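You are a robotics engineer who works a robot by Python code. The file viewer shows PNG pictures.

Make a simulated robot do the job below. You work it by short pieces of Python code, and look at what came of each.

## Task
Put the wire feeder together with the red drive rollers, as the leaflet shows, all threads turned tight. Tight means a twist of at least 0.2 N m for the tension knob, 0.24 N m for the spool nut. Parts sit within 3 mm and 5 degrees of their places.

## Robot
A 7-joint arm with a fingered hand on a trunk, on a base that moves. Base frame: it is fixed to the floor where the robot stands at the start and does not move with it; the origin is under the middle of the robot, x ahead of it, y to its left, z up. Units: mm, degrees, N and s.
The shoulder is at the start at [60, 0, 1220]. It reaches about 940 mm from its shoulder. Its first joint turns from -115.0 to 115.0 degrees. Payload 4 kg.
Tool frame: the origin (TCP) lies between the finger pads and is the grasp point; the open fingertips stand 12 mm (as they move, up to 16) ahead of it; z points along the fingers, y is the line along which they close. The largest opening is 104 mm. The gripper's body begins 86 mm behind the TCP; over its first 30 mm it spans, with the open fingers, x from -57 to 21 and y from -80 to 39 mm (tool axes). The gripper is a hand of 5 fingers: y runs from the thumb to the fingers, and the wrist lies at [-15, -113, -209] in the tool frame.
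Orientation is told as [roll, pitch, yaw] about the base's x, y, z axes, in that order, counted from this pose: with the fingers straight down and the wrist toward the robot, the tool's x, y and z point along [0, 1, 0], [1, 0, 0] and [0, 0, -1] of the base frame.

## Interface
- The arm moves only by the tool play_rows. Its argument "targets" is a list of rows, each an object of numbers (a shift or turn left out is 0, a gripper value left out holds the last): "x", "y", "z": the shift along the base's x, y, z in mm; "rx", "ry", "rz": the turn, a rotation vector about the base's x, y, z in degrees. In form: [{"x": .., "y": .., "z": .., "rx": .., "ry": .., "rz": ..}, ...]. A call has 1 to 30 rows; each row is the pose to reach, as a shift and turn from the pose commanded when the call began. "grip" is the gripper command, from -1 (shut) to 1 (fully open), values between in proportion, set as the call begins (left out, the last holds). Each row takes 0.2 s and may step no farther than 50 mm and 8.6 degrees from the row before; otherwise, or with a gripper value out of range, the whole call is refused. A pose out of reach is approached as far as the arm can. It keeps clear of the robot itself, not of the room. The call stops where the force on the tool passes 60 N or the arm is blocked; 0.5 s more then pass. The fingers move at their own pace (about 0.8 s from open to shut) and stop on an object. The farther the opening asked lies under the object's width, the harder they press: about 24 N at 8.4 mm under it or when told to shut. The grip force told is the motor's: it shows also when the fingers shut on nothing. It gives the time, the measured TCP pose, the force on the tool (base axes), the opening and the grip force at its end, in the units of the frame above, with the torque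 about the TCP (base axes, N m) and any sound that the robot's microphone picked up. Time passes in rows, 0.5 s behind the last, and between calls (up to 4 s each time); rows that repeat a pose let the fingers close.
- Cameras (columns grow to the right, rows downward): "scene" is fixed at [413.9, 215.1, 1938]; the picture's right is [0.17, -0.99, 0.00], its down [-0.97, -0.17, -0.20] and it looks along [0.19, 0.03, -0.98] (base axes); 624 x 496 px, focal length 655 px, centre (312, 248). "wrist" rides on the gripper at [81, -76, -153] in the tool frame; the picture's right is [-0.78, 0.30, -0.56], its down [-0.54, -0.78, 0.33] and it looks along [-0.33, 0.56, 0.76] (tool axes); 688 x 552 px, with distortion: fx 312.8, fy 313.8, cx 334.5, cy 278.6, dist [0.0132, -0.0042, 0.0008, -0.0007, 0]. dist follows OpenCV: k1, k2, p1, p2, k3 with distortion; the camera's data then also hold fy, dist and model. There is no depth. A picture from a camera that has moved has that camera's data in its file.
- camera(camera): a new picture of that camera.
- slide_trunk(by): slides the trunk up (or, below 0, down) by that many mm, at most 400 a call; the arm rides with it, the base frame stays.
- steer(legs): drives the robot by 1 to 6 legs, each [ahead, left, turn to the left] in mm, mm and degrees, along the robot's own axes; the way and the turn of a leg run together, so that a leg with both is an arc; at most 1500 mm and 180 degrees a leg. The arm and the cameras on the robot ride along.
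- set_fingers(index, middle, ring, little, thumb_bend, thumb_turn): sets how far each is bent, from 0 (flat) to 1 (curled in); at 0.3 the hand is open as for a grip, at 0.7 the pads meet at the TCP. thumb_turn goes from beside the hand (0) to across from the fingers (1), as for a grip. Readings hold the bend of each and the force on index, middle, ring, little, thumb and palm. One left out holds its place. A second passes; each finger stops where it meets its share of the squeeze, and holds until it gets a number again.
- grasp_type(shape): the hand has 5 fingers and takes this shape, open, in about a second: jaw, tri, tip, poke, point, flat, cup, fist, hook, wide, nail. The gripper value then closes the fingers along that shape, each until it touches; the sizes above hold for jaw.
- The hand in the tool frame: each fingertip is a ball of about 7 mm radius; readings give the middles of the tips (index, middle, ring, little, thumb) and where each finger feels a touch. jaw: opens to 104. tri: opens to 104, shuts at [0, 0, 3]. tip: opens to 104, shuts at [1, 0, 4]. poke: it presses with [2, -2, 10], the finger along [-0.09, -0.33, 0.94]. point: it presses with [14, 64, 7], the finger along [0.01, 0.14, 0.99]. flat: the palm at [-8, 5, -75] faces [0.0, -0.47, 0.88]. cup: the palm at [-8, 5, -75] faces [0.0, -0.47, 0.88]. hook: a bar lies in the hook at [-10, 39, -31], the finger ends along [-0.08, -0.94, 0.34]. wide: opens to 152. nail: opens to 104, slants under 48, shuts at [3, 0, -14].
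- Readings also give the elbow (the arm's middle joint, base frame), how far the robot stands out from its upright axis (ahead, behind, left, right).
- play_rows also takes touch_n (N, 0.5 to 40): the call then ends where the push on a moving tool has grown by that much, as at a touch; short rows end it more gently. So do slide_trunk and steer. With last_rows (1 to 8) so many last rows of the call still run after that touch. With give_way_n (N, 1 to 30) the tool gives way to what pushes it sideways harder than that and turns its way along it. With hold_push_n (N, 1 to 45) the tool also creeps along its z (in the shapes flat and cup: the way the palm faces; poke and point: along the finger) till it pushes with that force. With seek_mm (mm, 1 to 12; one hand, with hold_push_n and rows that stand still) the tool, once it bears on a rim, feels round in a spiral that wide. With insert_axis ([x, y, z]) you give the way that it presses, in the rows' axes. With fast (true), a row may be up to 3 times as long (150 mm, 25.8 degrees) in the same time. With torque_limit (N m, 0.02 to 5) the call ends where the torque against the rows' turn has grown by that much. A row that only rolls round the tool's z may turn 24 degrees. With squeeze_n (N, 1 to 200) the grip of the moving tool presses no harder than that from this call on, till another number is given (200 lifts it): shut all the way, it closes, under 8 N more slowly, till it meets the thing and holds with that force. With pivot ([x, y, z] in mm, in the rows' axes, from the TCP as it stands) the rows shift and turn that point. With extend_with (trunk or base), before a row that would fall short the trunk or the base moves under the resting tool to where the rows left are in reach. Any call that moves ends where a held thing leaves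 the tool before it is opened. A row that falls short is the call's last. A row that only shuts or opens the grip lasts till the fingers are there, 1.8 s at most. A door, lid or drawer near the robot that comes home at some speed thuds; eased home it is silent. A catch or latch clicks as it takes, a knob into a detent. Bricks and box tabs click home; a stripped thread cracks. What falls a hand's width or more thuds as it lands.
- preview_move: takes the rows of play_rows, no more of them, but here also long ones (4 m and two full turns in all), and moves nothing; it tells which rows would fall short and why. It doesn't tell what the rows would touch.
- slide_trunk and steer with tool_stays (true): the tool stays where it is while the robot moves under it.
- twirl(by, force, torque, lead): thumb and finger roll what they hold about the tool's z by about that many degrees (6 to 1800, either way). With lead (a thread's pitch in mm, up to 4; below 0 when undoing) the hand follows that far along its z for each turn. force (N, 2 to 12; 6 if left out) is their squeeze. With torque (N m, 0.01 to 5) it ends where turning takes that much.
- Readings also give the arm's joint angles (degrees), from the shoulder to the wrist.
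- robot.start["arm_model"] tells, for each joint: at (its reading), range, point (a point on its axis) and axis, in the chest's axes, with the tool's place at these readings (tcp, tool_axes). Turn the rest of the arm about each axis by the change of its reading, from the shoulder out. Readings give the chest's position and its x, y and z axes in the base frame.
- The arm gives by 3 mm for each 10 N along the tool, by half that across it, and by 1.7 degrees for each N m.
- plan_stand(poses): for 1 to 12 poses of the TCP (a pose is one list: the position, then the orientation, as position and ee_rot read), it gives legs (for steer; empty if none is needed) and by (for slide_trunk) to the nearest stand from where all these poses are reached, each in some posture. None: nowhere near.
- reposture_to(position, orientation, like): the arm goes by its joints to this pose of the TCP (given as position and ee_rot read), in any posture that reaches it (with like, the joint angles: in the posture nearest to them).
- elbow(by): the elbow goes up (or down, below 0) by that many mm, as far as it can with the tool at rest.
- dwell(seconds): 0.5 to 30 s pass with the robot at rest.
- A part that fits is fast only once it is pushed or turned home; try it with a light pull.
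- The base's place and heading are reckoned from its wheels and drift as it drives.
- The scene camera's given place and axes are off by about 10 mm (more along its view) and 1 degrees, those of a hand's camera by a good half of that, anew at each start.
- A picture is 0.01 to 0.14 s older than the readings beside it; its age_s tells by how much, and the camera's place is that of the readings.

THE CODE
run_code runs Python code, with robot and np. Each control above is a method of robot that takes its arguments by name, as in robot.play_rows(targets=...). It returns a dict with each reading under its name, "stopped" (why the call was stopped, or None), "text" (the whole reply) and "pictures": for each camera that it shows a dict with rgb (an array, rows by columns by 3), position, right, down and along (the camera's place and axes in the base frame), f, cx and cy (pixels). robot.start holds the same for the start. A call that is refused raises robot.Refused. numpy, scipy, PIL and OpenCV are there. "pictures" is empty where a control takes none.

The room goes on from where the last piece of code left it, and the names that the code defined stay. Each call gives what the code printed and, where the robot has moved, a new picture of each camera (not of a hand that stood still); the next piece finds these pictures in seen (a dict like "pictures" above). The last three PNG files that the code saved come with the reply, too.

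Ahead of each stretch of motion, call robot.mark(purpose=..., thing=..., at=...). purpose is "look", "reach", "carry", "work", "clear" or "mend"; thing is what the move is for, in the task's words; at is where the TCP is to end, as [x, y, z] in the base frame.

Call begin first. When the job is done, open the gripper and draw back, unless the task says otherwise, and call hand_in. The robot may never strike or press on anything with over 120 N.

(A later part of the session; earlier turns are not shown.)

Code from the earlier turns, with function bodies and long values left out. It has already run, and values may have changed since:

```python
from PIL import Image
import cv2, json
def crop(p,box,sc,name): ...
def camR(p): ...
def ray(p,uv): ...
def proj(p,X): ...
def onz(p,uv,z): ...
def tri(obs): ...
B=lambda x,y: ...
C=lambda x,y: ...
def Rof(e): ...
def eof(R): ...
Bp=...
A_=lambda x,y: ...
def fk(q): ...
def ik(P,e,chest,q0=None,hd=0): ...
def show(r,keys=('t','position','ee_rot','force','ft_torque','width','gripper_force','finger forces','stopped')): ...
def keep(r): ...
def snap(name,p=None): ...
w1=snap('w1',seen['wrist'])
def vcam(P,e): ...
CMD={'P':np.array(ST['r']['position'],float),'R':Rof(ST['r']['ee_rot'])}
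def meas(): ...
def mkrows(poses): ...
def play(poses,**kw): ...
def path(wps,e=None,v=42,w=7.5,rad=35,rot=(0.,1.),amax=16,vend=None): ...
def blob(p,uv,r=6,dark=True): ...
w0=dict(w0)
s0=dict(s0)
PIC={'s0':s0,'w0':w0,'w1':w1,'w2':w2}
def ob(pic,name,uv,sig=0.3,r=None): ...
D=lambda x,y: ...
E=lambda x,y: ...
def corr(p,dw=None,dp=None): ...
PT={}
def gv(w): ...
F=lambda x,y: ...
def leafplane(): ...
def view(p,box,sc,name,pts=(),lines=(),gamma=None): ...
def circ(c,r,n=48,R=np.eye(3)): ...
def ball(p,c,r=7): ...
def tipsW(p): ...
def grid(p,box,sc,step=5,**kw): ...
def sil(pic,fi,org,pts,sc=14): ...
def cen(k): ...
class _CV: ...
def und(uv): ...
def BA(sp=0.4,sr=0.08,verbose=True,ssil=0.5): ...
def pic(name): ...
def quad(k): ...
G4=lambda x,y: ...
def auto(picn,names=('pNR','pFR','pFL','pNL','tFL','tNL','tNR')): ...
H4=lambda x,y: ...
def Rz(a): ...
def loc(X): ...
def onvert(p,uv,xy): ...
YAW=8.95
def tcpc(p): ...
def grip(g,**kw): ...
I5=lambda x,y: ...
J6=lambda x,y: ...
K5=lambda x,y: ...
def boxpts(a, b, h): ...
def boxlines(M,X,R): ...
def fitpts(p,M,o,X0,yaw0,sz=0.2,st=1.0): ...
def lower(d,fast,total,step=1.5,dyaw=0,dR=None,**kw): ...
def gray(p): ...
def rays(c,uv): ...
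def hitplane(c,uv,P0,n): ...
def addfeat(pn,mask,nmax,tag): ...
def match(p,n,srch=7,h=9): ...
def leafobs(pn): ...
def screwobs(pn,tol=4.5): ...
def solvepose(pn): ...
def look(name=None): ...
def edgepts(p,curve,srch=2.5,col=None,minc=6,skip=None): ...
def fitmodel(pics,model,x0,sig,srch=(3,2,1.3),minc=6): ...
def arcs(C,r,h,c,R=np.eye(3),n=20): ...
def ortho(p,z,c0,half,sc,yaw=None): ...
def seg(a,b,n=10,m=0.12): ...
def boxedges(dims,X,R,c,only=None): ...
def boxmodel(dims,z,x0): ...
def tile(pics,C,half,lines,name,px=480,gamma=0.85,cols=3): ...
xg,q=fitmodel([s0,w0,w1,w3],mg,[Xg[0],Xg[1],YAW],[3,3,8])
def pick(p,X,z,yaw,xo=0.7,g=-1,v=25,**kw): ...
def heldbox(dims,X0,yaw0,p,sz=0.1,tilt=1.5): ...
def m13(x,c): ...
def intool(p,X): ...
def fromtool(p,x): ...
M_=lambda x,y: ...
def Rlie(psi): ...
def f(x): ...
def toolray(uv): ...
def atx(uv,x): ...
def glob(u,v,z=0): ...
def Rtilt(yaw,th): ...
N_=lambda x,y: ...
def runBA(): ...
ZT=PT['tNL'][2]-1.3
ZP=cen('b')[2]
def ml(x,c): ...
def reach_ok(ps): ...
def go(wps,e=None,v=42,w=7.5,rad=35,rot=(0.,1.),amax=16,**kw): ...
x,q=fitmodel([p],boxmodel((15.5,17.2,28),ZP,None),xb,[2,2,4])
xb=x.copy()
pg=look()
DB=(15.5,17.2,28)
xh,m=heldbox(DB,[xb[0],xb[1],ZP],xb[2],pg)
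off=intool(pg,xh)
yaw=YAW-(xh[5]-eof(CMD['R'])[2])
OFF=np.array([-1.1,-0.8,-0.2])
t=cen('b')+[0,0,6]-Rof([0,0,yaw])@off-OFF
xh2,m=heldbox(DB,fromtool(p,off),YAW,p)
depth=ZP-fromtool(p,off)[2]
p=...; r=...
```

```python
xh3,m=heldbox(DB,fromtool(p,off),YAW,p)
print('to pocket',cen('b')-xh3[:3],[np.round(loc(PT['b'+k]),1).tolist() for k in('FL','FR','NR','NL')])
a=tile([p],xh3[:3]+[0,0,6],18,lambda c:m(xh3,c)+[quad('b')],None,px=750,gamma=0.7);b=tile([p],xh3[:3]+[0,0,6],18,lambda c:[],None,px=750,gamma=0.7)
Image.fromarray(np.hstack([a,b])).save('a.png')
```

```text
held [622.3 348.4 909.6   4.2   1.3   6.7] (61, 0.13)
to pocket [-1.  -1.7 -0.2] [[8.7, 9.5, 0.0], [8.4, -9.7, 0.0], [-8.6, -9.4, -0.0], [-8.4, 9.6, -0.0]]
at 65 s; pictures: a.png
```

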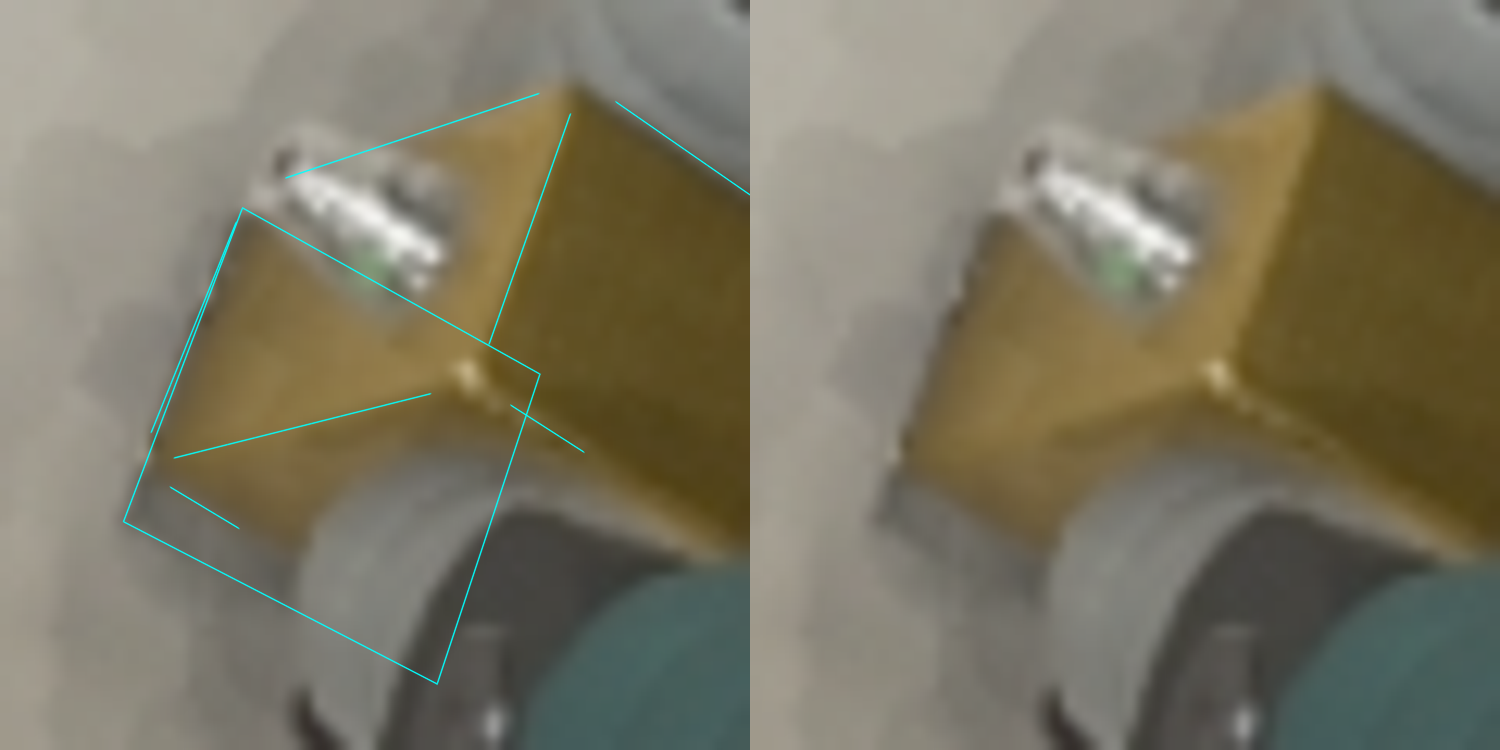

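```python
def play(poses,**kw):
    P0,R0_=CMD['P'].copy(),CMD['R']
    r=keep(robot.play_rows(targets=mkrows(poses),**kw)); st=r['stopped'] or ''
    if "on the row's line" in st and 'hold_push_n' not in kw:
        Pm=meas()[0]; pl=[(P0,R0_)]+list(poses); best=None
        for (a,Ra),(b,Rb_) in zip(pl,pl[1:]):
            d=np.array(b)-a; s=np.clip((Pm-a)@d/(d@d+1e-9),0,1); q=a+s*d; e=np.linalg.norm(q-Pm)
            if best is None or e<best[0]: best=(e,q,Rb_ if s>0.5 else Ra)
        CMD['P'],CMD['R']=best[1],best[2]
    elif st or 'out of reach' in r['text'] or any(k in kw for k in('hold_push_n','give_way_n')): CMD['P'],CMD['R']=meas()
    else: CMD['P'],CMD['R']=np.array(poses[-1][0],float),poses[-1][1]
    return r
robot.mark(purpose='carry',thing='brass middle guide',at=[622,345.5,925])
P0=CMD['P'].copy(); d=np.array([-1.3,-1.0,0]); R1=Rz(0.6)@CMD['R']
r=play([(P0+0.6*d+[0,0,1],R1),(P0+d+[0,0,0.5],R1)]+[(P0+d-[0,0,z],R1) for z in (0.7,2,3.5,5,6.5,8,9,10)],touch_n=4); show(r)
p=look(); depth=ZP-fromtool(p,off)[2]; print('depth',depth)
if depth>6.5:
    robot.mark(purpose='clear',thing='brass middle guide',at=[622,346,980])
    r=grip(gv(42)); show(r)
    p=look()
mb3=boxmodel(DB,ZP-8,None)
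tile([p],cen('b')+[0,0,10],24,lambda c:mb3([*cen('b')[:2],YAW],c)[:4]+[quad('b')],'a.png',px=700,gamma=0.7)
```

```text
{'t': 67.3, 'position': [621.4, 345.8, 924.8], 'ee_rot': [0.2, 0.2, 7.6], 'force': [1.0, 1.5, 1.6], 'ft_torque': [-0.04, -0.01, 0.01], 'width': 10.7, 'gripper_force': 8.3, 'finger forces': [8.1, 0.1, 0.1, 0.0, 7.7, 0.0], 'stopped': "stopped in row 10: the force on the tool changed by as much as was asked; the commanded pose now lies on the row's line, as far along as the tool got"}
w27 leaf 21 ['pNR'] rms 0.06 TCP [621.6 345.8 925.8] -cmd [ 0.6 -0.3  1. ] ee [0.1 0.2 7.5]
depth 6.561374845960813
{'t': 69.0, 'position': [621.4, 345.6, 924.6], 'ee_rot': [0.2, 0.2, 7.6], 'force': [-0.1, 0.2, -0.4], 'ft_torque': [-0.03, 0.03, 0.02], 'width': 41.5, 'gripper_force': 0.1, 'finger forces': [0.0, 0.1, 0.0, 0.0, 0.1, 0.0], 'stopped': None}
w28 leaf 21 ['pNR'] rms 0.05 TCP [621.5 345.6 925.7] -cmd [ 0.5 -0.5  0.9] ee [0.1 0.3 7.5]
at 69 s; pictures: scene, wrist, a.png
```

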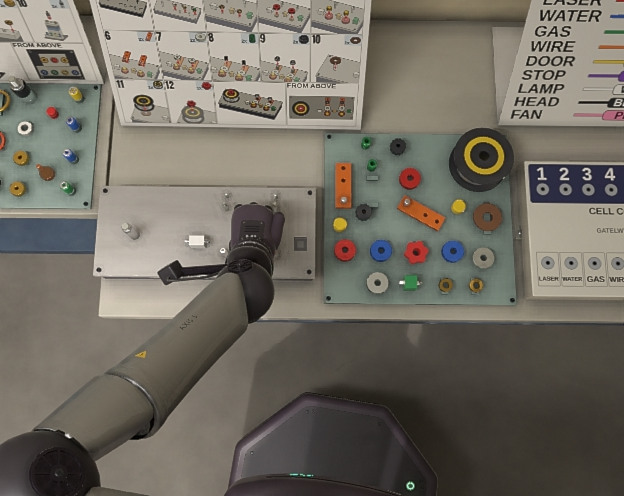

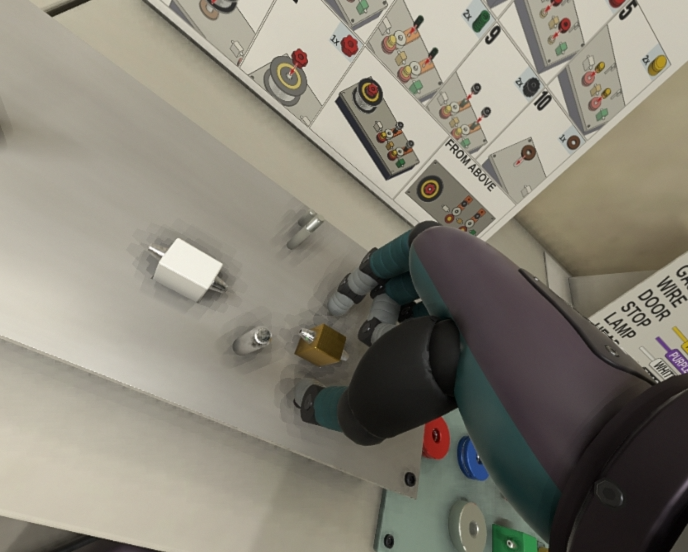

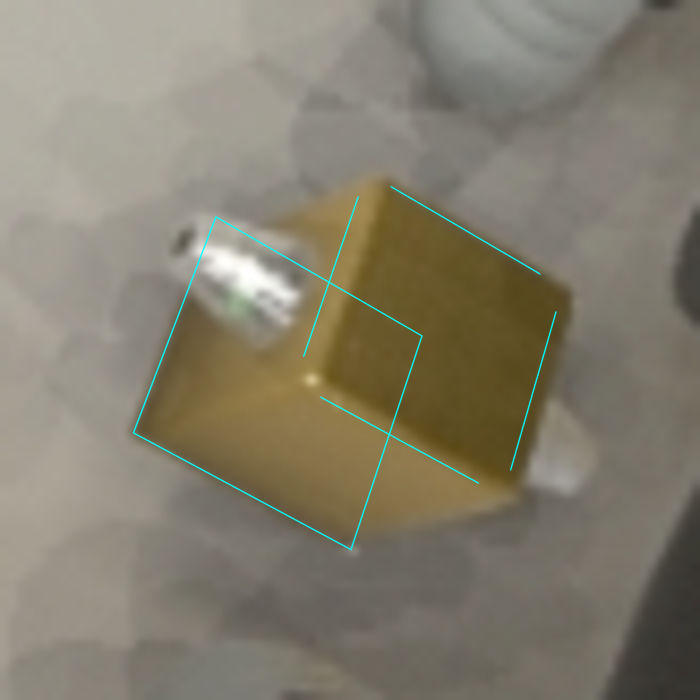

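```python
DG=(21.5,19.3,28)
xg,q=fitmodel([s0,w0,w1,PIC['w16']],boxmodel(DG,ZT,None),xg,[3,3,8]); print(xg,q)
robot.mark(purpose='reach',thing='green outlet guide',at=[xg[0],xg[1],ZT+23.5])
t=np.array([xg[0],xg[1],ZT+50])-OFF
r=go([np.r_[CMD['P'][:2],972],[t[0],t[1],965],t],[0,0,xg[2]],rad=35); show(r)
p=look()
mg=boxmodel(DG,ZT,None); x,q=fitmodel([p],mg,xg,[2,2,4]); print(x,q,'to go',x[:2]-p['P'][:2])
a=tile([p],[x[0],x[1],ZT+14],30,lambda c:mg(x,c),None,px=700)
if np.linalg.norm(x[:2]-xg[:2])<2:
    r=pick(p,x,ZT+23.3,x[2],xo=0.5)
    pg=look()
    xh,m=heldbox(DG,[x[0],x[1],ZT],x[2],pg)
    a=np.hstack([a,tile([pg],xh[:3]+[0,0,14],26,lambda c:m(xh,c),None,px=700,gamma=0.7)])
Image.fromarray(a).save('a.png')
```

```text
[603.8  80.9   8.7] (326, 0.19)
{'t': 71.8, 'position': [606.5, 82.6, 915.9], 'ee_rot': [0.1, 0.2, 8.6], 'force': [0.0, 0.3, 0.2], 'ft_torque': [0.0, 0.02, -0.02], 'width': 41.5, 'gripper_force': 0.0, 'finger forces': [0.0, 0.0, 0.0, 0.0, 0.0, 0.0], 'stopped': None}
w29 leaf 1 ['pNR', 'pFR', 'tFL', 'tNL', 'tNR'] rms 0.33 TCP [606.   82.7 917.3] -cmd [1.  1.1 0.7] ee [0.1 0.3 8.6]
[603.7  80.8   8.5] (74, 0.17) to go [-2.2 -1.9]
{'t': 73.0, 'position': [603.1, 79.3, 889.7], 'ee_rot': [0.1, 0.2, 8.6], 'force': [-0.3, -0.6, 0.1], 'ft_torque': [0.01, 0.01, -0.02], 'width': 41.5, 'gripper_force': 0.1, 'finger forces': [0.0, 0.0, 0.0, 0.1, 0.0, 0.0], 'stopped': None}
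{'t': 74.8, 'position': [603.1, 79.2, 889.5], 'ee_rot': [0.1, 0.2, 8.6], 'force': [-0.6, 0.2, 0.3], 'ft_torque': [0.0, -0.02, -0.01], 'width': 16.5, 'gripper_force': 7.8, 'finger forces': [7.6, 0.0, 0.0, 0.1, 7.6, 0.0], 'stopped': None}
[1.4, 13.1, 3.7] [-8.2, -3.6, -54.0] [-0.3, -18.2, 2.7] [[1.0, 7.8, 4.1], None, None, None, [0.3, -14.1, 3.3]]
w30 leaf 0 ['tNL', 'tNR'] rms 0.06 TCP [603.   80.2 889.9] -cmd [0.5 1.  0.9] ee [0.1 0.3 8.6]
held [604.2  81.  866.4   0.9   0.1   9.8] (41, 0.16)
at 75 s; pictures: scene, wrist, a.png
```

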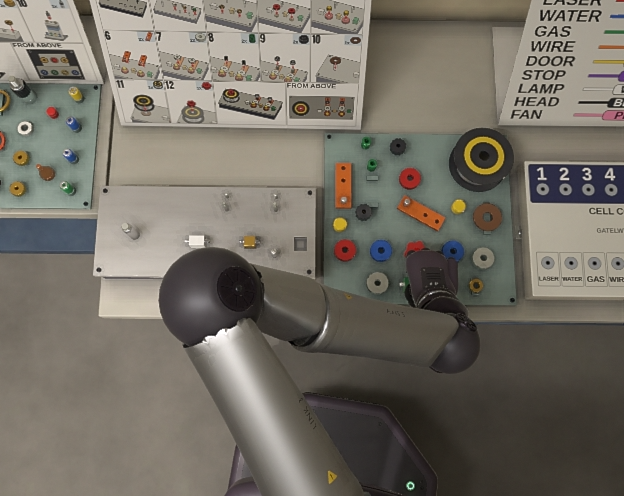

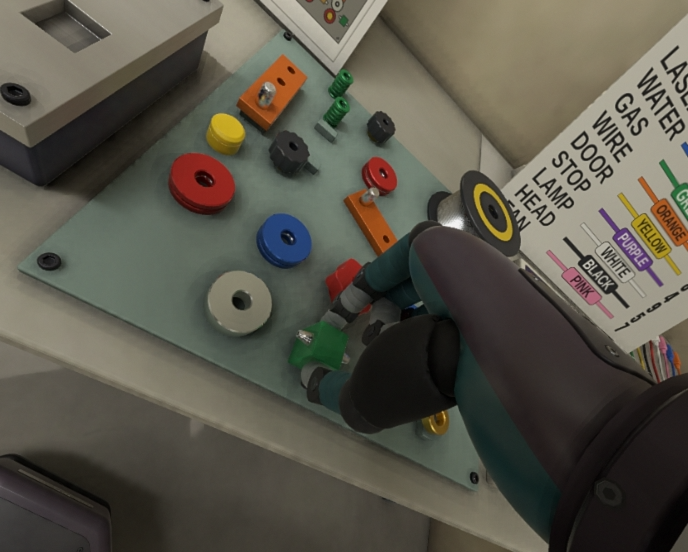

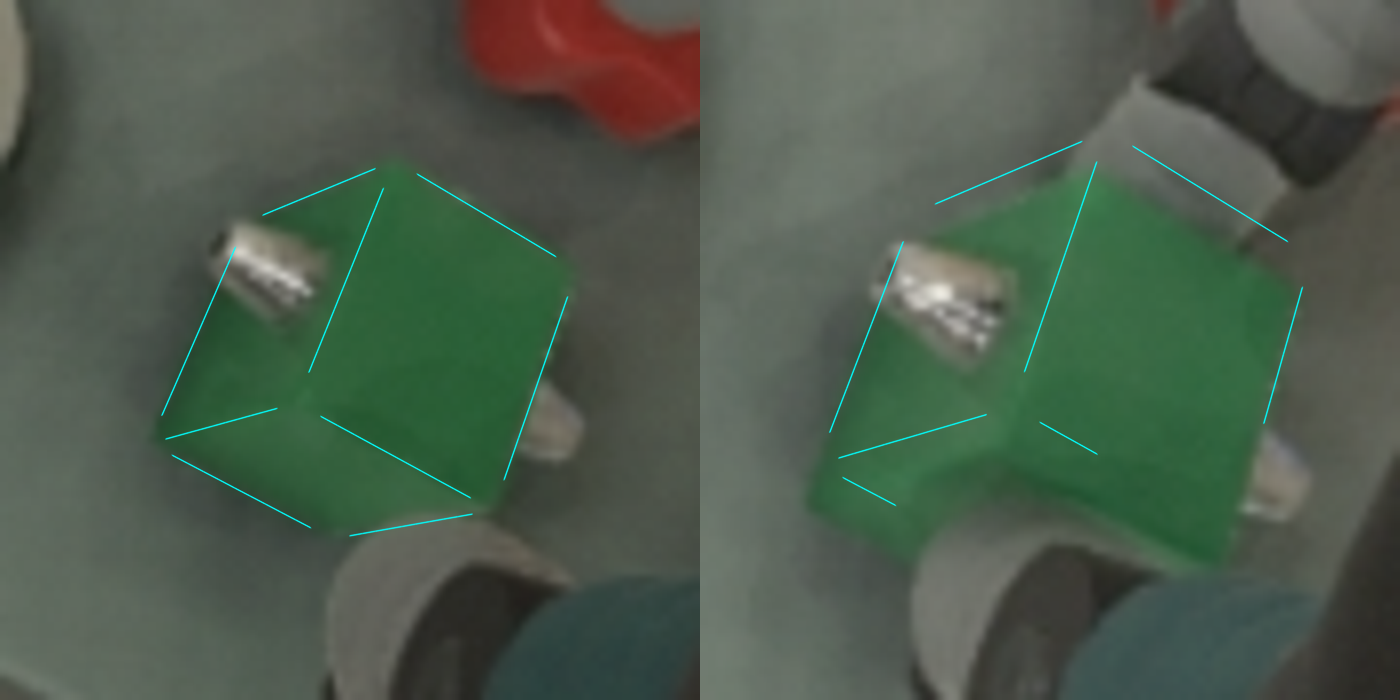

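```python
def tipmid(p): return fromtool(p,(p['tips'][0]+p['tips'][4])/2)
c0=tipmid(pg)
xh,m=heldbox(DG,[c0[0]-0.6,c0[1],ZT],x[2]+2,pg)
a=tile([pg],xh[:3]+[0,0,14],26,lambda c:m(xh,c),None,px=700,gamma=0.7)
off=intool(pg,xh); print(off)
yaw=YAW-(xh[5]-eof(CMD['R'])[2]); OFF=np.array([0.5,0.2,0.8])
t=cen('g')+[0,0,5]-Rof([0,0,yaw])@off-OFF
robot.mark(purpose='carry',thing='green outlet guide',at=(t-[0,0,12]).tolist())
r=go([np.r_[CMD['P'][:2],965],[t[0],t[1],965],t],[0,0,yaw],rad=30,rot=(0.1,0.8),v=35,amax=12); show(r); print(r['fingertips'])
p=look()
xh2,m=heldbox(DG,fromtool(p,off),YAW,p)
print('to pocket',cen('g')-xh2[:3])
Image.fromarray(np.hstack([a,tile([p],xh2[:3]+[0,0,10],28,lambda c:m(xh2,c)+[quad('g')],None,px=700,gamma=0.7)])).save('a.png')
```

```text
held [600.9  80.4 866.4   1.2   0.6   9.6] (51, 0.14)
[ 0.4 -2.  23.5]
{'t': 77.8, 'position': [634.9, 266.1, 938.5], 'ee_rot': [0.4, 0.2, 7.7], 'force': [-0.1, -0.2, -0.7], 'ft_torque': [-0.01, 0.0, -0.02], 'width': 17.0, 'gripper_force': 8.0, 'finger forces': [7.4, 0.0, 0.0, 0.1, 7.4, 0.1], 'stopped': None}
[[1.4, 13.1, 3.7], [-7.5, -2.2, -58.7], [-25.0, -4.6, -65.2], [-36.3, -6.6, -69.7], [1.4, -18.9, 2.5]]
w31 leaf 15 ['pNR', 'pFR', 'tFL', 'tNL'] rms 0.13 TCP [635.7 265.9 938.2] -cmd [ 0.8 -0.7  1.1] ee [0.3 0.2 7.7]
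held [633.8 266.3 914.7   0.    0.2   7.9] (61, 0.19)
to pocket [-0.4  0.7 -5.4]
at 78 s; pictures: scene, wrist, a.png
```

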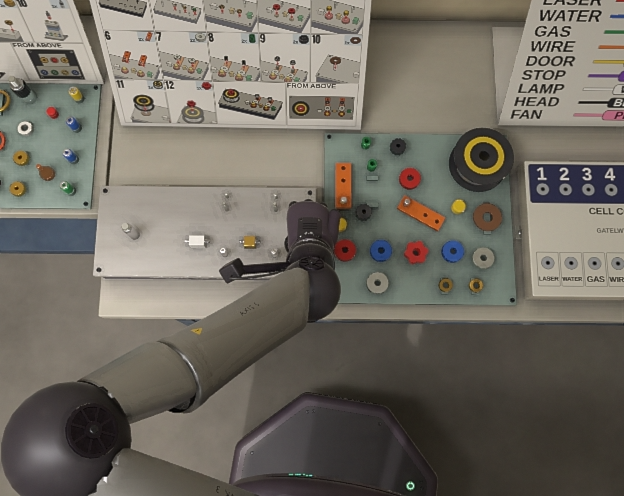

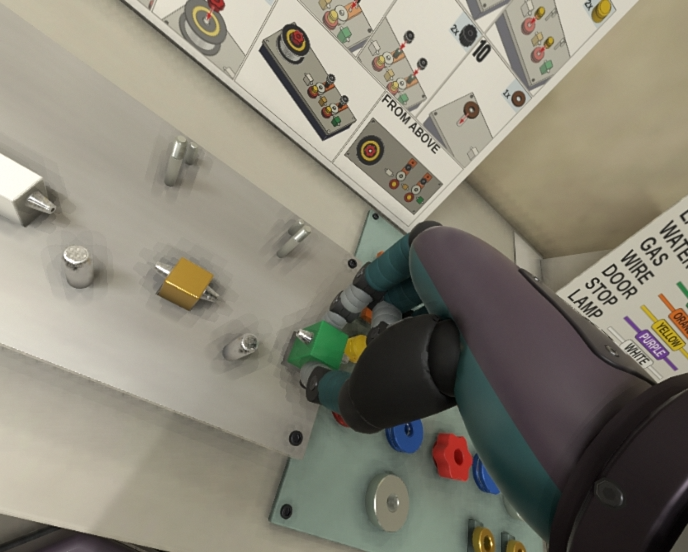

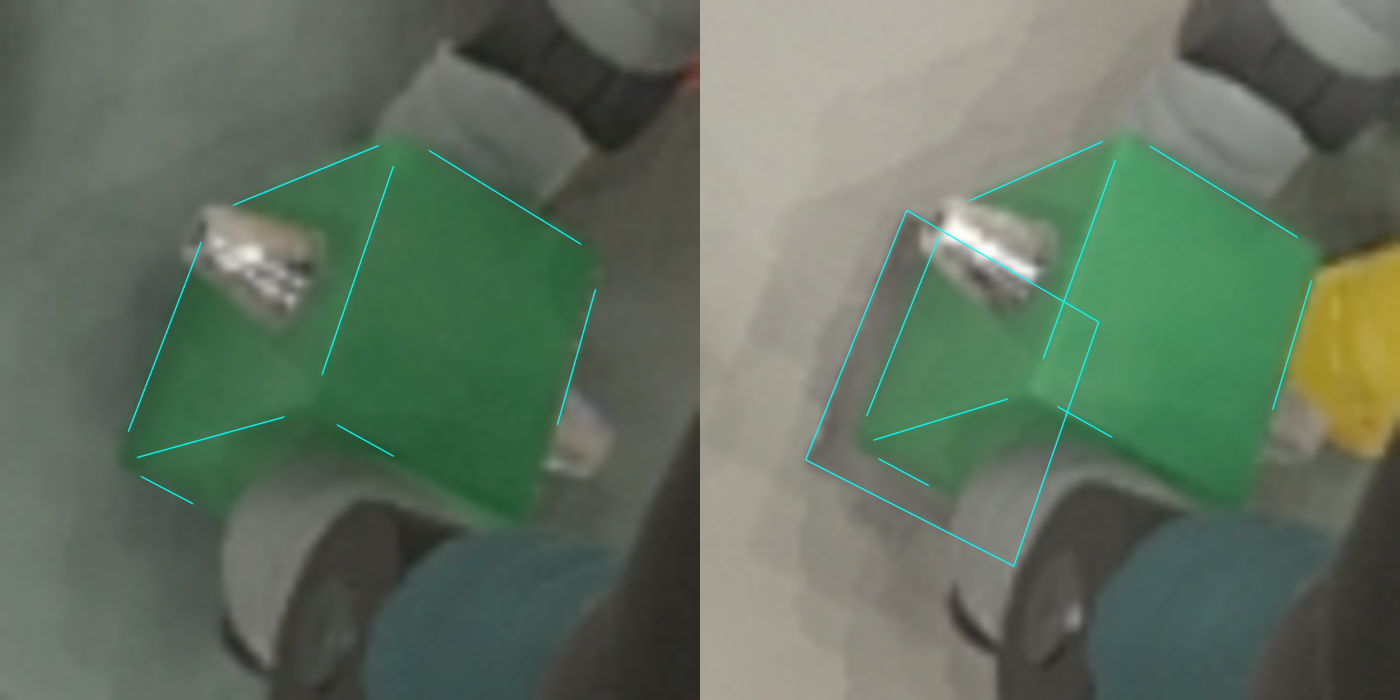

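```python
p=look()
xh2,m=heldbox(DG,fromtool(p,off),YAW,p); d=cen('g')-xh2[:3]; print('to pocket',d)
r=lower(d[:2],2.5,-d[2]+9,dyaw=0.7*(YAW-xh2[5]),touch_n=4); show(r)
p=look(); depth=ZP-fromtool(p,off)[2]; print('depth',depth)
if depth>6:
    robot.mark(purpose='clear',thing='green outlet guide',at=[635,266,970])
    r=grip(gv(42)); show(r)
    p=look()
mb3=boxmodel(DG,ZP-7,None)
tile([p],cen('g')+[0,0,10],26,lambda c:mb3([*cen('g')[:2],YAW],c)[:4]+[quad('g')],'a.png',px=700,gamma=0.7)
```

```text
w32 leaf 15 ['pNR', 'pFR', 'tFL', 'tNL'] rms 0.13 TCP [635.7 265.9 938.2] -cmd [ 0.8 -0.7  1.1] ee [0.3 0.2 7.7]
held [633.7 266.4 914.7   0.    0.2   7.8] (59, 0.17)
to pocket [-0.3  0.7 -5.4]
{'t': 79.8, 'position': [634.7, 267.4, 931.6], 'ee_rot': [0.4, 0.2, 8.3], 'force': [0.1, -0.6, 0.2], 'ft_torque': [-0.01, 0.0, -0.02], 'width': 16.8, 'gripper_force': 8.2, 'finger forces': [7.9, 0.1, 0.1, 0.0, 7.9, 0.0], 'stopped': "stopped in row 8: the force on the tool changed by as much as was asked; the commanded pose now lies on the row's line, as far along as the tool got"}
w33 leaf 15 ['pNR', 'tFL', 'tNL'] rms 0.19 TCP [634.6 266.9 931.4] -cmd [ 0.  -0.5 -0.2] ee [0.3 0.2 8.2]
depth 1.439511433614257
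at 80 s; pictures: scene, wrist, a.png
```

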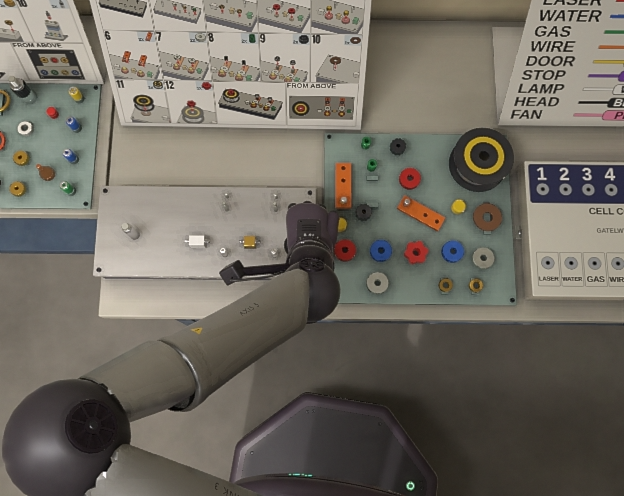

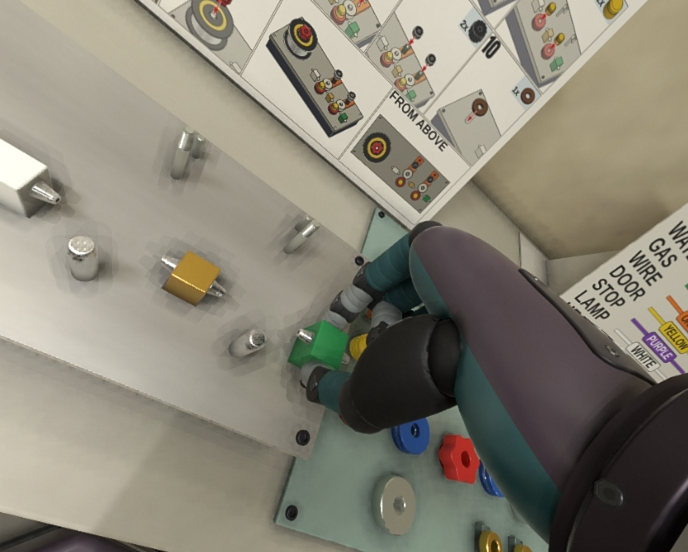

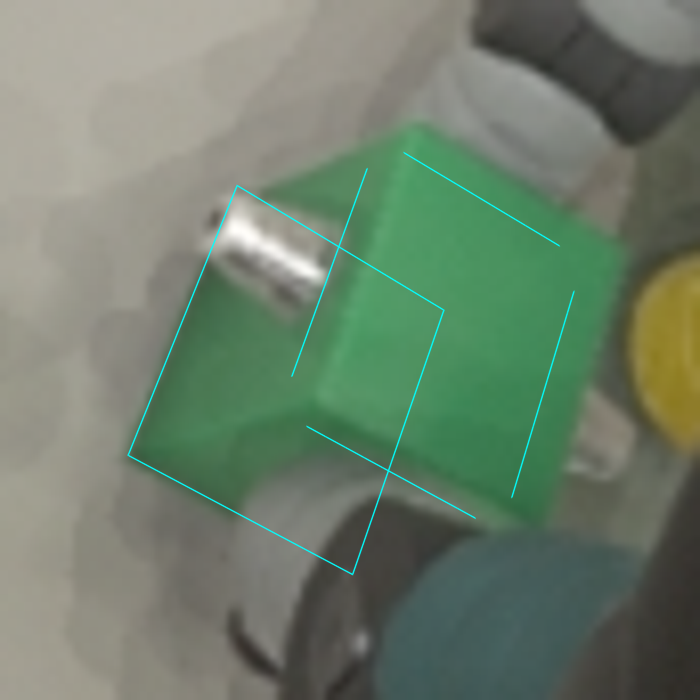

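```python
xh3,m=heldbox(DG,fromtool(p,off)+[0,0,0.7],YAW,p,sz=0.7); print(cen('g')-xh3[:3])
P0=CMD['P'].copy(); d=np.array([0.8,-0.1,0]); R1=Rz(0.3)@CMD['R']
r=play([(P0+d+[0,0,0.3],R1)]+[(P0+d-[0,0,z],R1) for z in (0.5,1.7,3,4.5,6,7,8,9)],touch_n=4); show(r)
p=look(); depth=ZP-fromtool(p,off)[2]; print('depth',depth)
if depth>6:
    robot.mark(purpose='clear',thing='green outlet guide',at=[635,266,970])
    r=grip(gv(42)); show(r)
    p=look()
tile([p],cen('g')+[0,0,10],26,lambda c:mb3([*cen('g')[:2],YAW],c)[:4]+[quad('g')],'a.png',px=700,gamma=0.7)
```

```text
held [631.7 268.  910.5  -0.2   0.2   8. ] (64, 0.21)
[ 1.7 -1.  -1.2]
{'t': 82.3, 'position': [635.5, 265.5, 925.4], 'ee_rot': [0.3, 0.1, 8.8], 'force': [-0.6, 0.0, 1.9], 'ft_torque': [-0.02, 0.0, -0.02], 'width': 17.0, 'gripper_force': 8.3, 'finger forces': [7.9, 0.1, 0.0, 0.1, 7.9, 0.0], 'stopped': "stopped in row 9: the force on the tool changed by as much as was asked; the commanded pose now lies on the row's line, as far along as the tool got"}
w34 leaf 15 ['pNR', 'tFL', 'tNL'] rms 0.17 TCP [635.5 266.4 925. ] -cmd [ 0.2 -0.8 -0.4] ee [0.2 0.3 8.7]
depth 7.859262997419023
{'t': 83.8, 'position': [635.5, 265.3, 925.2], 'ee_rot': [0.3, 0.1, 8.8], 'force': [0.8, 0.4, -0.4], 'ft_torque': [0.01, -0.02, 0.01], 'width': 41.9, 'gripper_force': 0.0, 'finger forces': [0.0, 0.0, 0.0, 0.1, 0.0, 0.0], 'stopped': None}
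w35 leaf 15 ['pNR', 'tFL', 'tNL'] rms 0.18 TCP [635.5 266.2 924.7] -cmd [ 0.2 -1.  -0.7] ee [0.2 0.3 8.7]
at 84 s; pictures: scene, wrist, a.png
```

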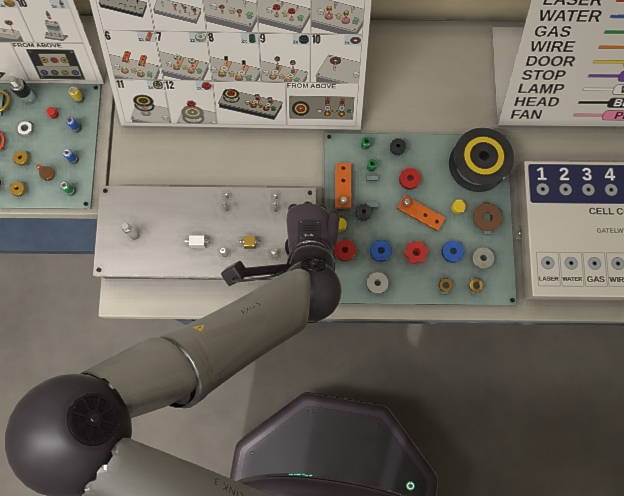

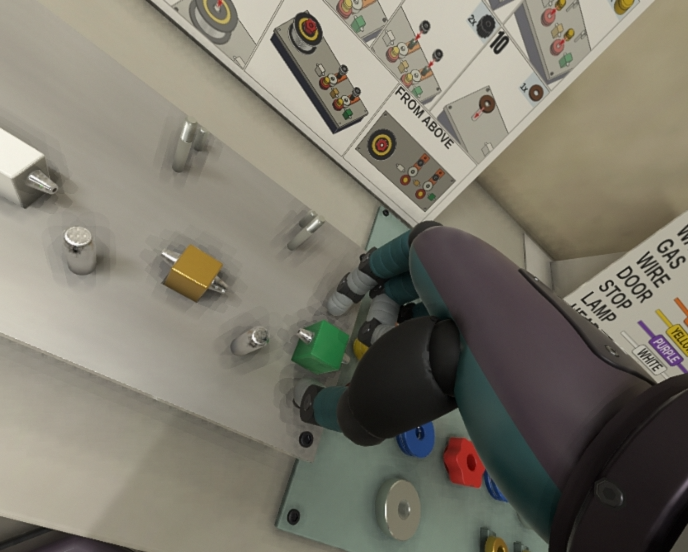

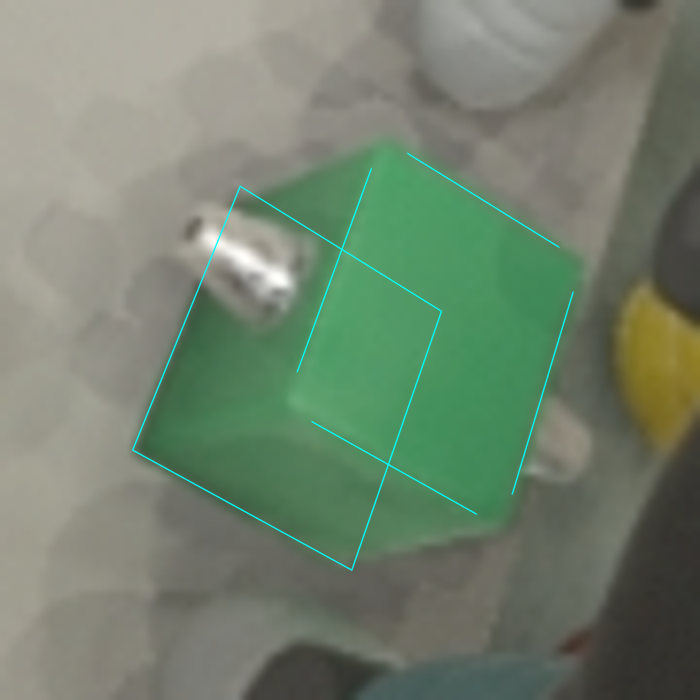

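```python
def cylmodel(hole=True,foot=True):
    # x, y, ztop, r, h, rhole
    def m(x,c):
        cs=arcs(x[:3],x[3],x[4],c); cs=cs if foot else [cs[0],cs[2]]
        return cs+([circ(x[:3],x[5],20)] if hole else [])
    return m
HM=np.zeros((552,688),np.uint8); cv2.fillPoly(HM,[np.array([(322,305),(365,245),(420,215),(520,255),(688,370),(688,552),(540,552),(455,415),(360,448),(292,415),(292,370),(345,368)],np.int32)],255)
def free(p,C,r):
    c=corr(p)
    if (np.array(C)-c['position'])@c['along']<60: return False
    uv=np.round(proj(c,circ(C,r,12))).astype(int); H,W=p['rgb'].shape[:2]
    if uv.min()<2 or uv[:,0].max()>W-3 or uv[:,1].max()>H-3: return False
    return 'dist' not in p or not HM[uv[:,1],uv[:,0]].any()
POOL=[s0,w0,w1]+[PIC[k] for k in('w3','w4','w5','w13','w14','w16','w17','w25','w29','w30','w31','w35')]
PART={}
def survey(k,x0,pool=None,name=None,sig=(2,2,3,1,2,1),**kw):
    ps=[p for p in (pool or POOL) if free(p,x0[:3],x0[3]+1)]; m=cylmodel(**kw)
    x,q=fitmodel(ps,m,x0,sig,srch=(3.5,2.5,1.5,1.2)); PART[k]=x; print(k,x,'top over tray %.1f'%(x[2]-ZT),q,[p['name'] for p in ps])
    ps=sorted(ps,key=lambda p:np.linalg.norm(corr(p)['position']-x[:3]))[:4]
    while len(ps)<4: ps.append(ps[-1])
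    return tile(ps,x[:3]-[0,0,x[4]/2],x[3]*1.7,lambda c:m(x,c),name,px=330,cols=4)
def guess(k,h): return onz(corr(s0),B(*Bp[k]),ZT+h)
ims=[survey('wash1',np.r_[guess('wash1',13),11,6,5.3]),survey('wash2',np.r_[guess('wash2',13),11,6,5.3]),survey('red1',np.r_[guess('red1',13),17.5,13,5.3]),survey('red2',np.r_[guess('red2',13),17.5,13,5.3])]
Image.fromarray(np.vstack(ims)).save('a.png')
```

```text
wash1 [610.   22.9 881.7  11.    6.4   5.1] top over tray 15.3 (338, 0.17) ['s0', 'w0', 'w1', 'w4', 'w16']
wash2 [619.1 -28.1 870.9   7.1   0.5   7. ] top over tray 4.5 (162, 0.31) ['s0', 'w0', 'w1']
red1 [642.3 194.  877.5  17.7  10.6   5.4] top over tray 11.2 (396, 0.18) ['s0', 'w0', 'w1', 'w29', 'w30']
red2 [784.1 104.  877.2  17.8  10.3   5.3] top over tray 10.8 (522, 0.22) ['s0', 'w0', 'w1', 'w13', 'w14', 'w29', 'w30']
at 84 s; pictures: a.png
```

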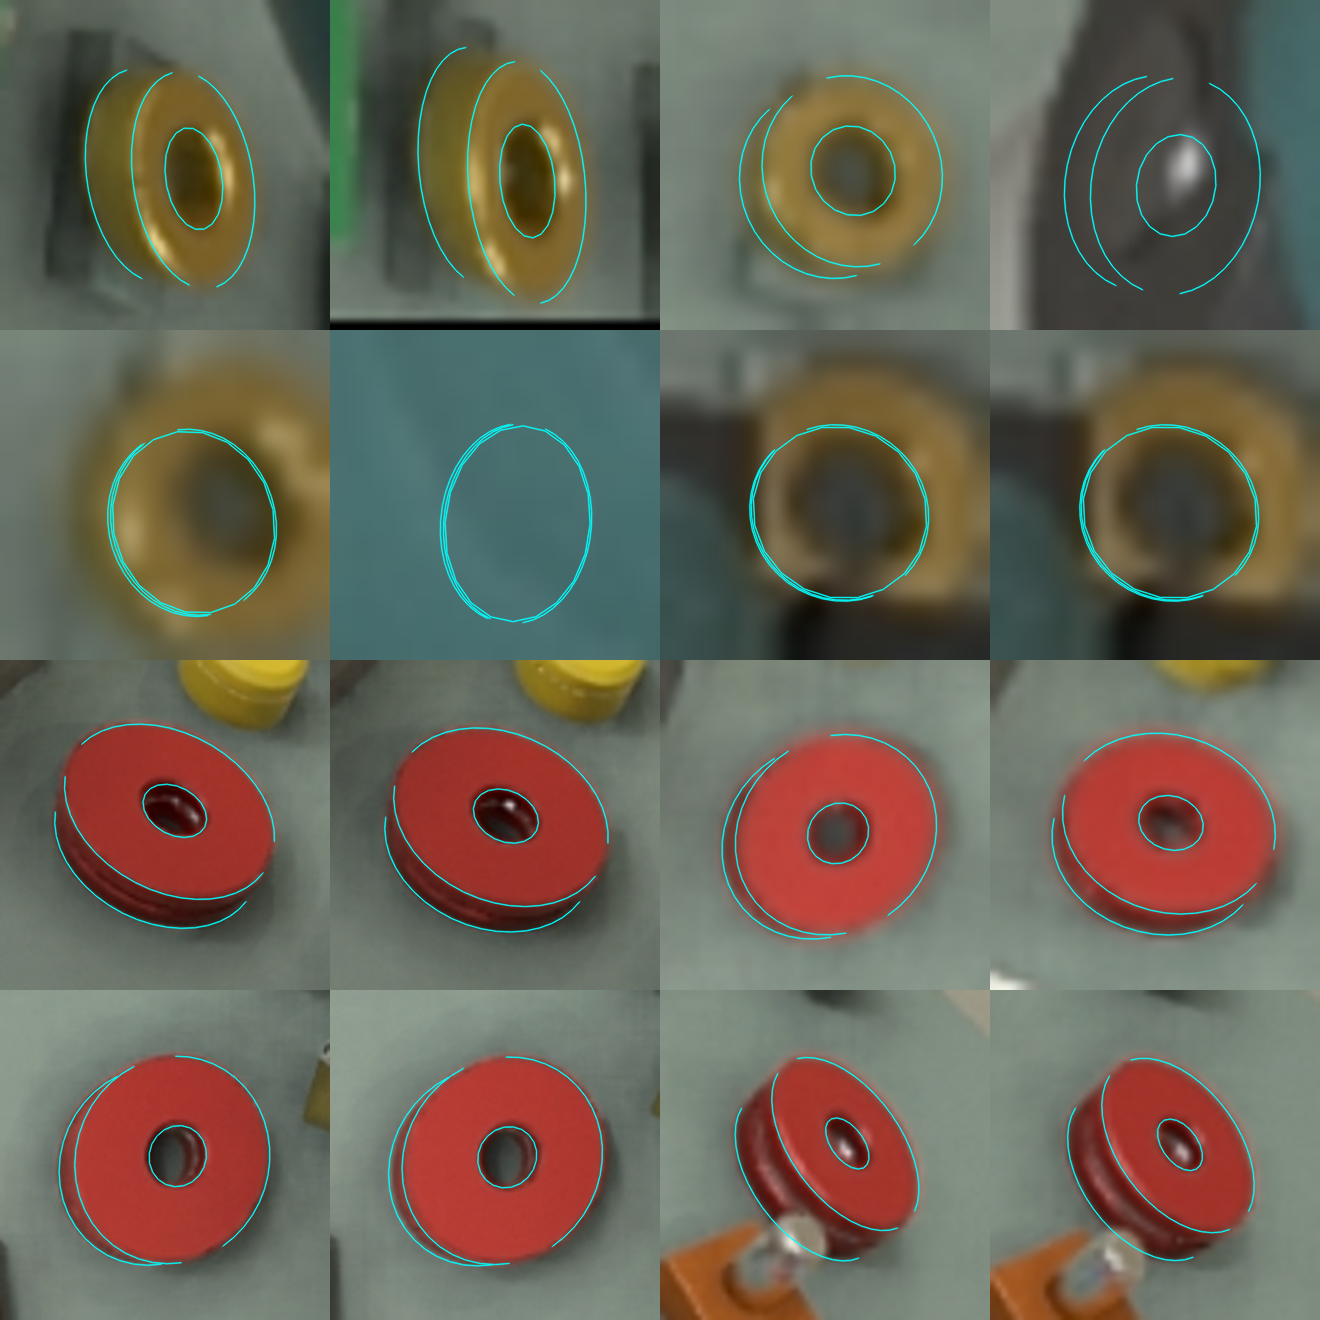

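```python
POOL=[p for p in POOL]
HM1=np.zeros((552,688),np.uint8); cv2.fillPoly(HM1,[np.array([(330,250),(420,215),(520,255),(688,370),(688,552),(540,552),(455,415),(340,465),(270,480),(275,425),(345,368)],np.int32)],255)
def free(p,C,r):
    c=corr(p)
    if (np.array(C)-c['position'])@c['along']<60: return False
    uv=np.round(proj(c,circ(C,r,12))).astype(int); H,W=p['rgb'].shape[:2]
    if uv.min()<2 or uv[:,0].max()>W-3 or uv[:,1].max()>H-3: return False
    return 'dist' not in p or not (HM1 if p['name'] in('w0','w1','w2') else HM)[uv[:,1],uv[:,0]].any()
s2=dict(seen['scene']); s2['name']='s2'
x=PART['wash1'].copy(); x[:3]=guess('wash2',15.3)
a=survey('wash2',x,pool=[s2,w0,PIC['w29'],PIC['w30']],sig=(2,2,0.3,0.2,0.3,0.2))
def bar(C,a,b,h): return boxlines(boxpts(a,b,h),np.array([C[0],C[1],ZT]),Rz(YAW))
b=tile([PIC['w4'],PIC['w29'],w0,s2],PART['wash1'][:3]-[0,-0,6],26,lambda c:bar(PART['wash1'],26,12,8.5)[:1],None,px=330,cols=4,gamma=0.7)
c_=tile([PIC['w4'],PIC['w29'],PIC['w30'],PIC['w31']],PART['wash2'][:3]-[0,-0,6],26,lambda c:[],None,px=330,cols=4,gamma=0.7)
Image.fromarray(np.vstack([a,b,c_])).save('a.png')
def pinmodel(z0,top=True):
    # x, y, ztop, r
    def m(x,c):
        d=x[:2]-c['position'][:2]; n=np.array([-d[1],d[0],0])/np.linalg.norm(d); a0=np.arctan2(d[1],d[0]); t=np.linspace(-1.3,1.3,14)
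        b=np.array([x[0],x[1],z0]); tp=np.array(x[:3])
        cs=[b+x[3]*np.c_[np.cos(a0+np.pi+t),np.sin(a0+np.pi+t),0*t],seg(b+n*x[3],tp+n*x[3],12),seg(b-n*x[3],tp-n*x[3],12)]
        return cs+([tp+(x[3]-0.5)*np.c_[np.cos(a0+t),np.sin(a0+t),0*t]-[0,0,0.3]] if top else [])
    return m
ims=[]; PIN={}
for k,r0 in(('sh1',5),('sh2',5)):
    m=pinmodel(ZP); ps=[p for p in [PIC[n] for n in('w3','w4','w5','w16','w17','w25','w28','w31','w35','w20','w22')] if free(p,PT[k],6) and free(p,PT[k]-[0,0,30],6)]
    x,q=fitmodel(ps,m,np.r_[PT[k],r0],[1,1,1,0.5],srch=(2,1.5,1.2),minc=4); PIN[k]=x; print(k,x,loc(x[:3]),PT[k],q,[p['name'] for p in ps])
    ims.append(tile((ps*2)[-4:],x[:3]-[0,0,15],22,lambda c:m(x,c),None,px=330,cols=4))
Image.fromarray(np.vstack(ims)).save('b.png')
```

```text
wash2 [617.9 -27.  880.6  10.8   0.3   5.4] top over tray 14.2 (153, 0.14) ['s2', 'w0']
sh1 [596.8 383.3 938.8   4.9] [-18.5  39.9  29.4] [596.9 383.4 939.3] (394, 0.24) ['w3', 'w4', 'w16', 'w17', 'w25', 'w28', 'w31', 'w35', 'w22']
sh2 [608.9 304.6 939.1   4.9] [-18.8 -39.7  29.7] [608.8 304.6 939. ] (285, 0.18) ['w3', 'w4', 'w5', 'w17', 'w31', 'w35']
at 84 s; pictures: a.png, b.png
```

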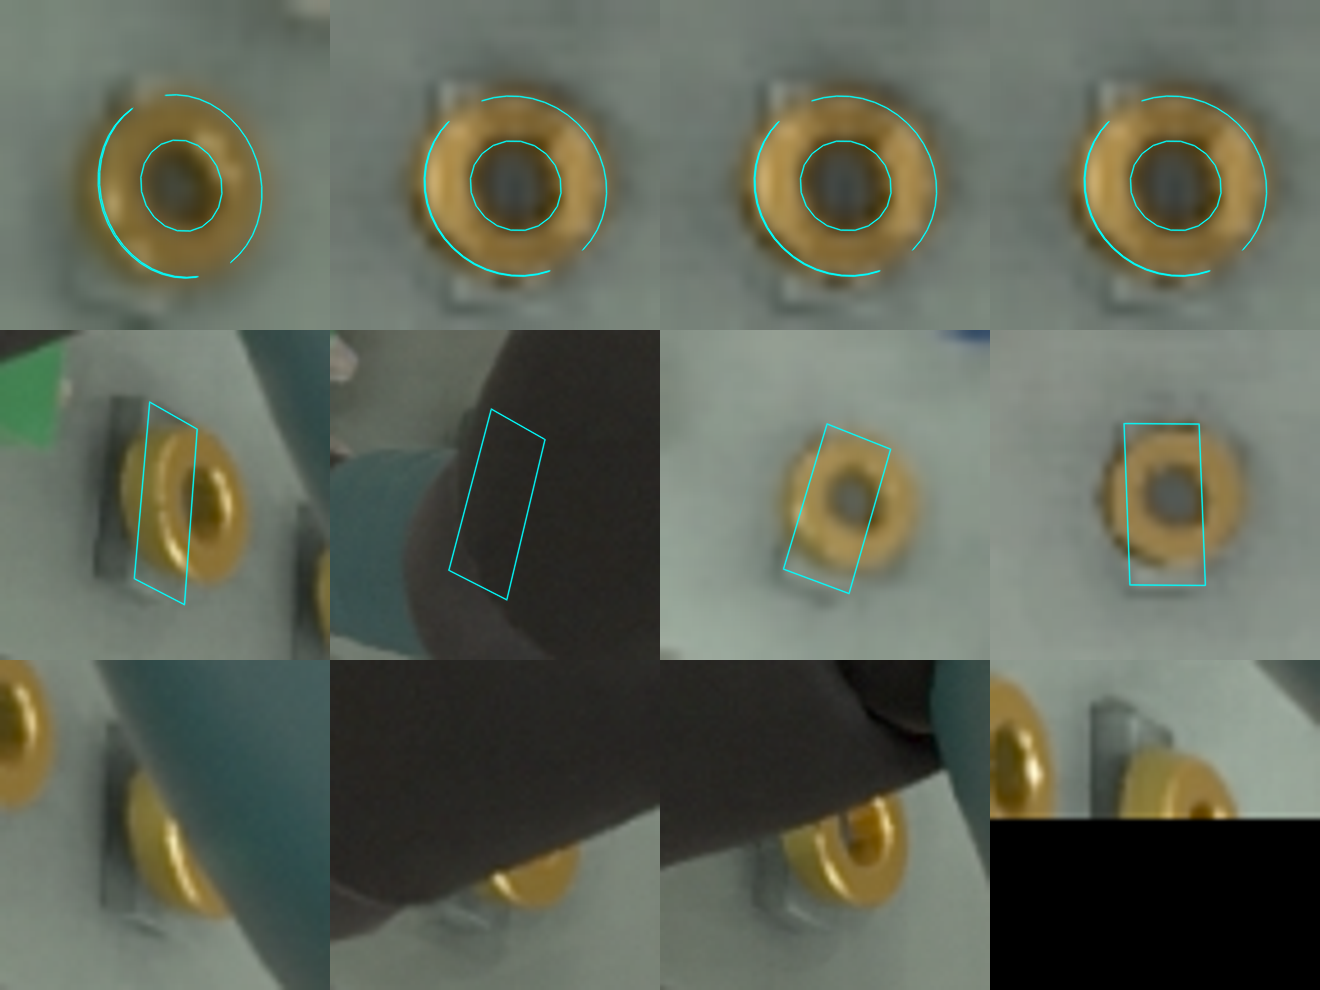

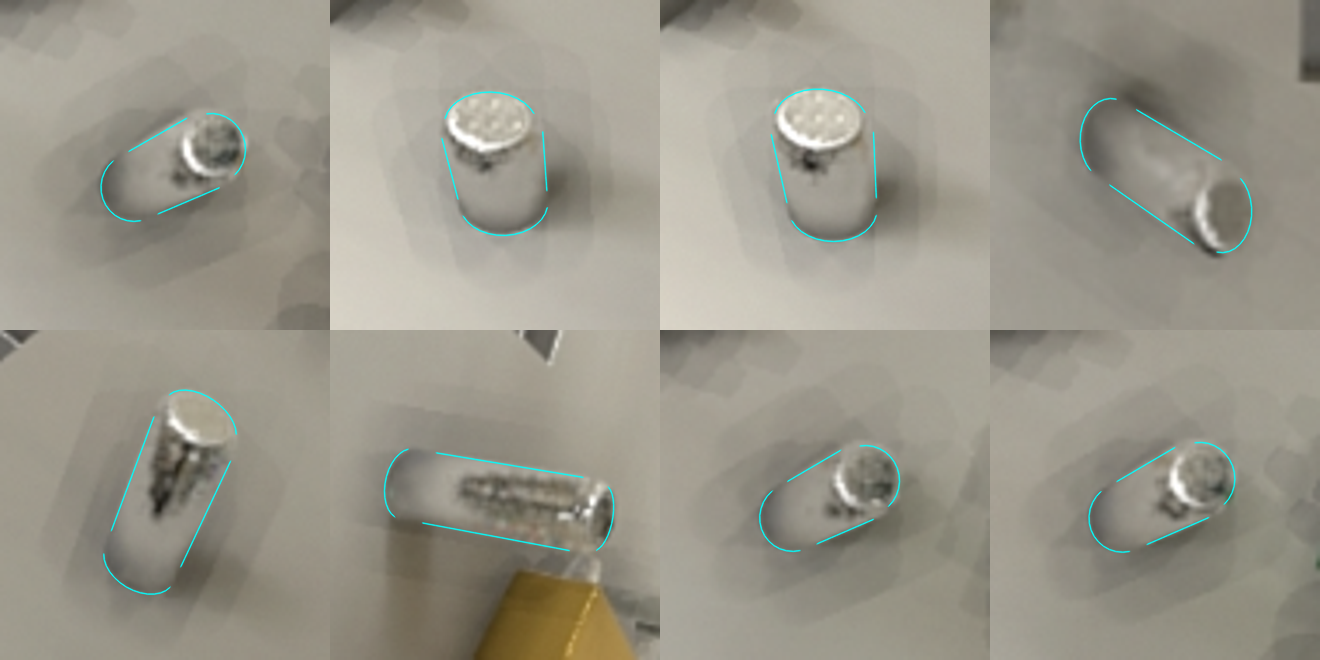

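```python
PART['wash2']=np.r_[PART['wash2'][:2]+[-0.2,0.2],PART['wash1'][2:]]
OFF=np.array([0.3,-0.3,-0.3])
def hover(X,z,yaw,zc,thing,zg,g=None,yo=-2.0,xo=0.7,**kw):
    R=Rof([0,0,yaw]); tg=np.array([X[0],X[1],z])-R@[xo,yo,0]; t=tg-OFF
    robot.mark(purpose='reach',thing=thing,at=[float(tg[0]),float(tg[1]),float(zg)])
    if g is not None: kw['grip']=g
    r=go([np.r_[CMD['P'][:2],zc],[t[0],t[1],max(zc-8,z+25)],t],[0,0,yaw],rad=35,rot=(0.12,0.9),**kw); show(r); print('q',r['joint angles'],r['elbow'])
    return look()
def refit(p,k,srch=(3.5,2.5,1.5,1.2),**kw):
    m=cylmodel(**kw); x,q=fitmodel([p],m,PART[k],[2,2,0.3,0.2,0.3,0.2],srch=srch); print(k,x,q,'moved',x[:3]-PART[k][:3],'in tool',intool(p,x)); return x,tile([p],x[:3]-[0,0,x[4]/2],x[3]*2.2,lambda c:m(x,c),None,px=600,gamma=0.75)
def pick(p,X,z,xo=0.7,yo=-2.0,g=-1,v=25,**kw):
    tgt=np.array([X[0],X[1],z])-CMD['R']@[xo,yo,0]; t=CMD['P']+tgt-p['P']
    r=go([np.r_[t[:2],0.55*CMD['P'][2]+0.45*t[2]],t],v=v,rad=8); show(r)
    r=grip(g,**kw); show(r); print(r['fingertips'][0],r['fingertips'][4],r.get('touch')); return look()
X=PART['wash1']
p=hover(X,ZT+38,64,970,'spacer 1',ZT+15.3)
x,a=refit(p,'wash1'); Image.fromarray(a).save('a.png')
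```

```text
{'t': 87.2, 'position': [611.5, 24.7, 903.7], 'ee_rot': [0.4, 0.1, 63.7], 'force': [-0.5, -0.2, 0.1], 'ft_torque': [-0.01, -0.03, 0.01], 'width': 41.9, 'gripper_force': 0.2, 'finger forces': [0.1, 0.0, 0.1, 0.1, 0.0, 0.0], 'stopped': None}
q [-14.5, 75.8, -58.5, 103.1, -78.9, -88.7, 28.2] [535.7, 203.5, 1306.5]
w36 leaf 20 ['pNR', 'pFR', 'tFL', 'tNL'] rms 0.13 TCP [611.3  24.7 903.7] -cmd [ 0.1  0.  -1. ] ee [ 0.4  0.2 63.7]
wash1 [610.4  22.6 881.7  10.4   8.8   5.1] (77, 0.22) moved [ 0.4 -0.2 -0. ] in tool [-0.3 -2.2 22. ]
at 87 s; pictures: scene, wrist, a.png
```

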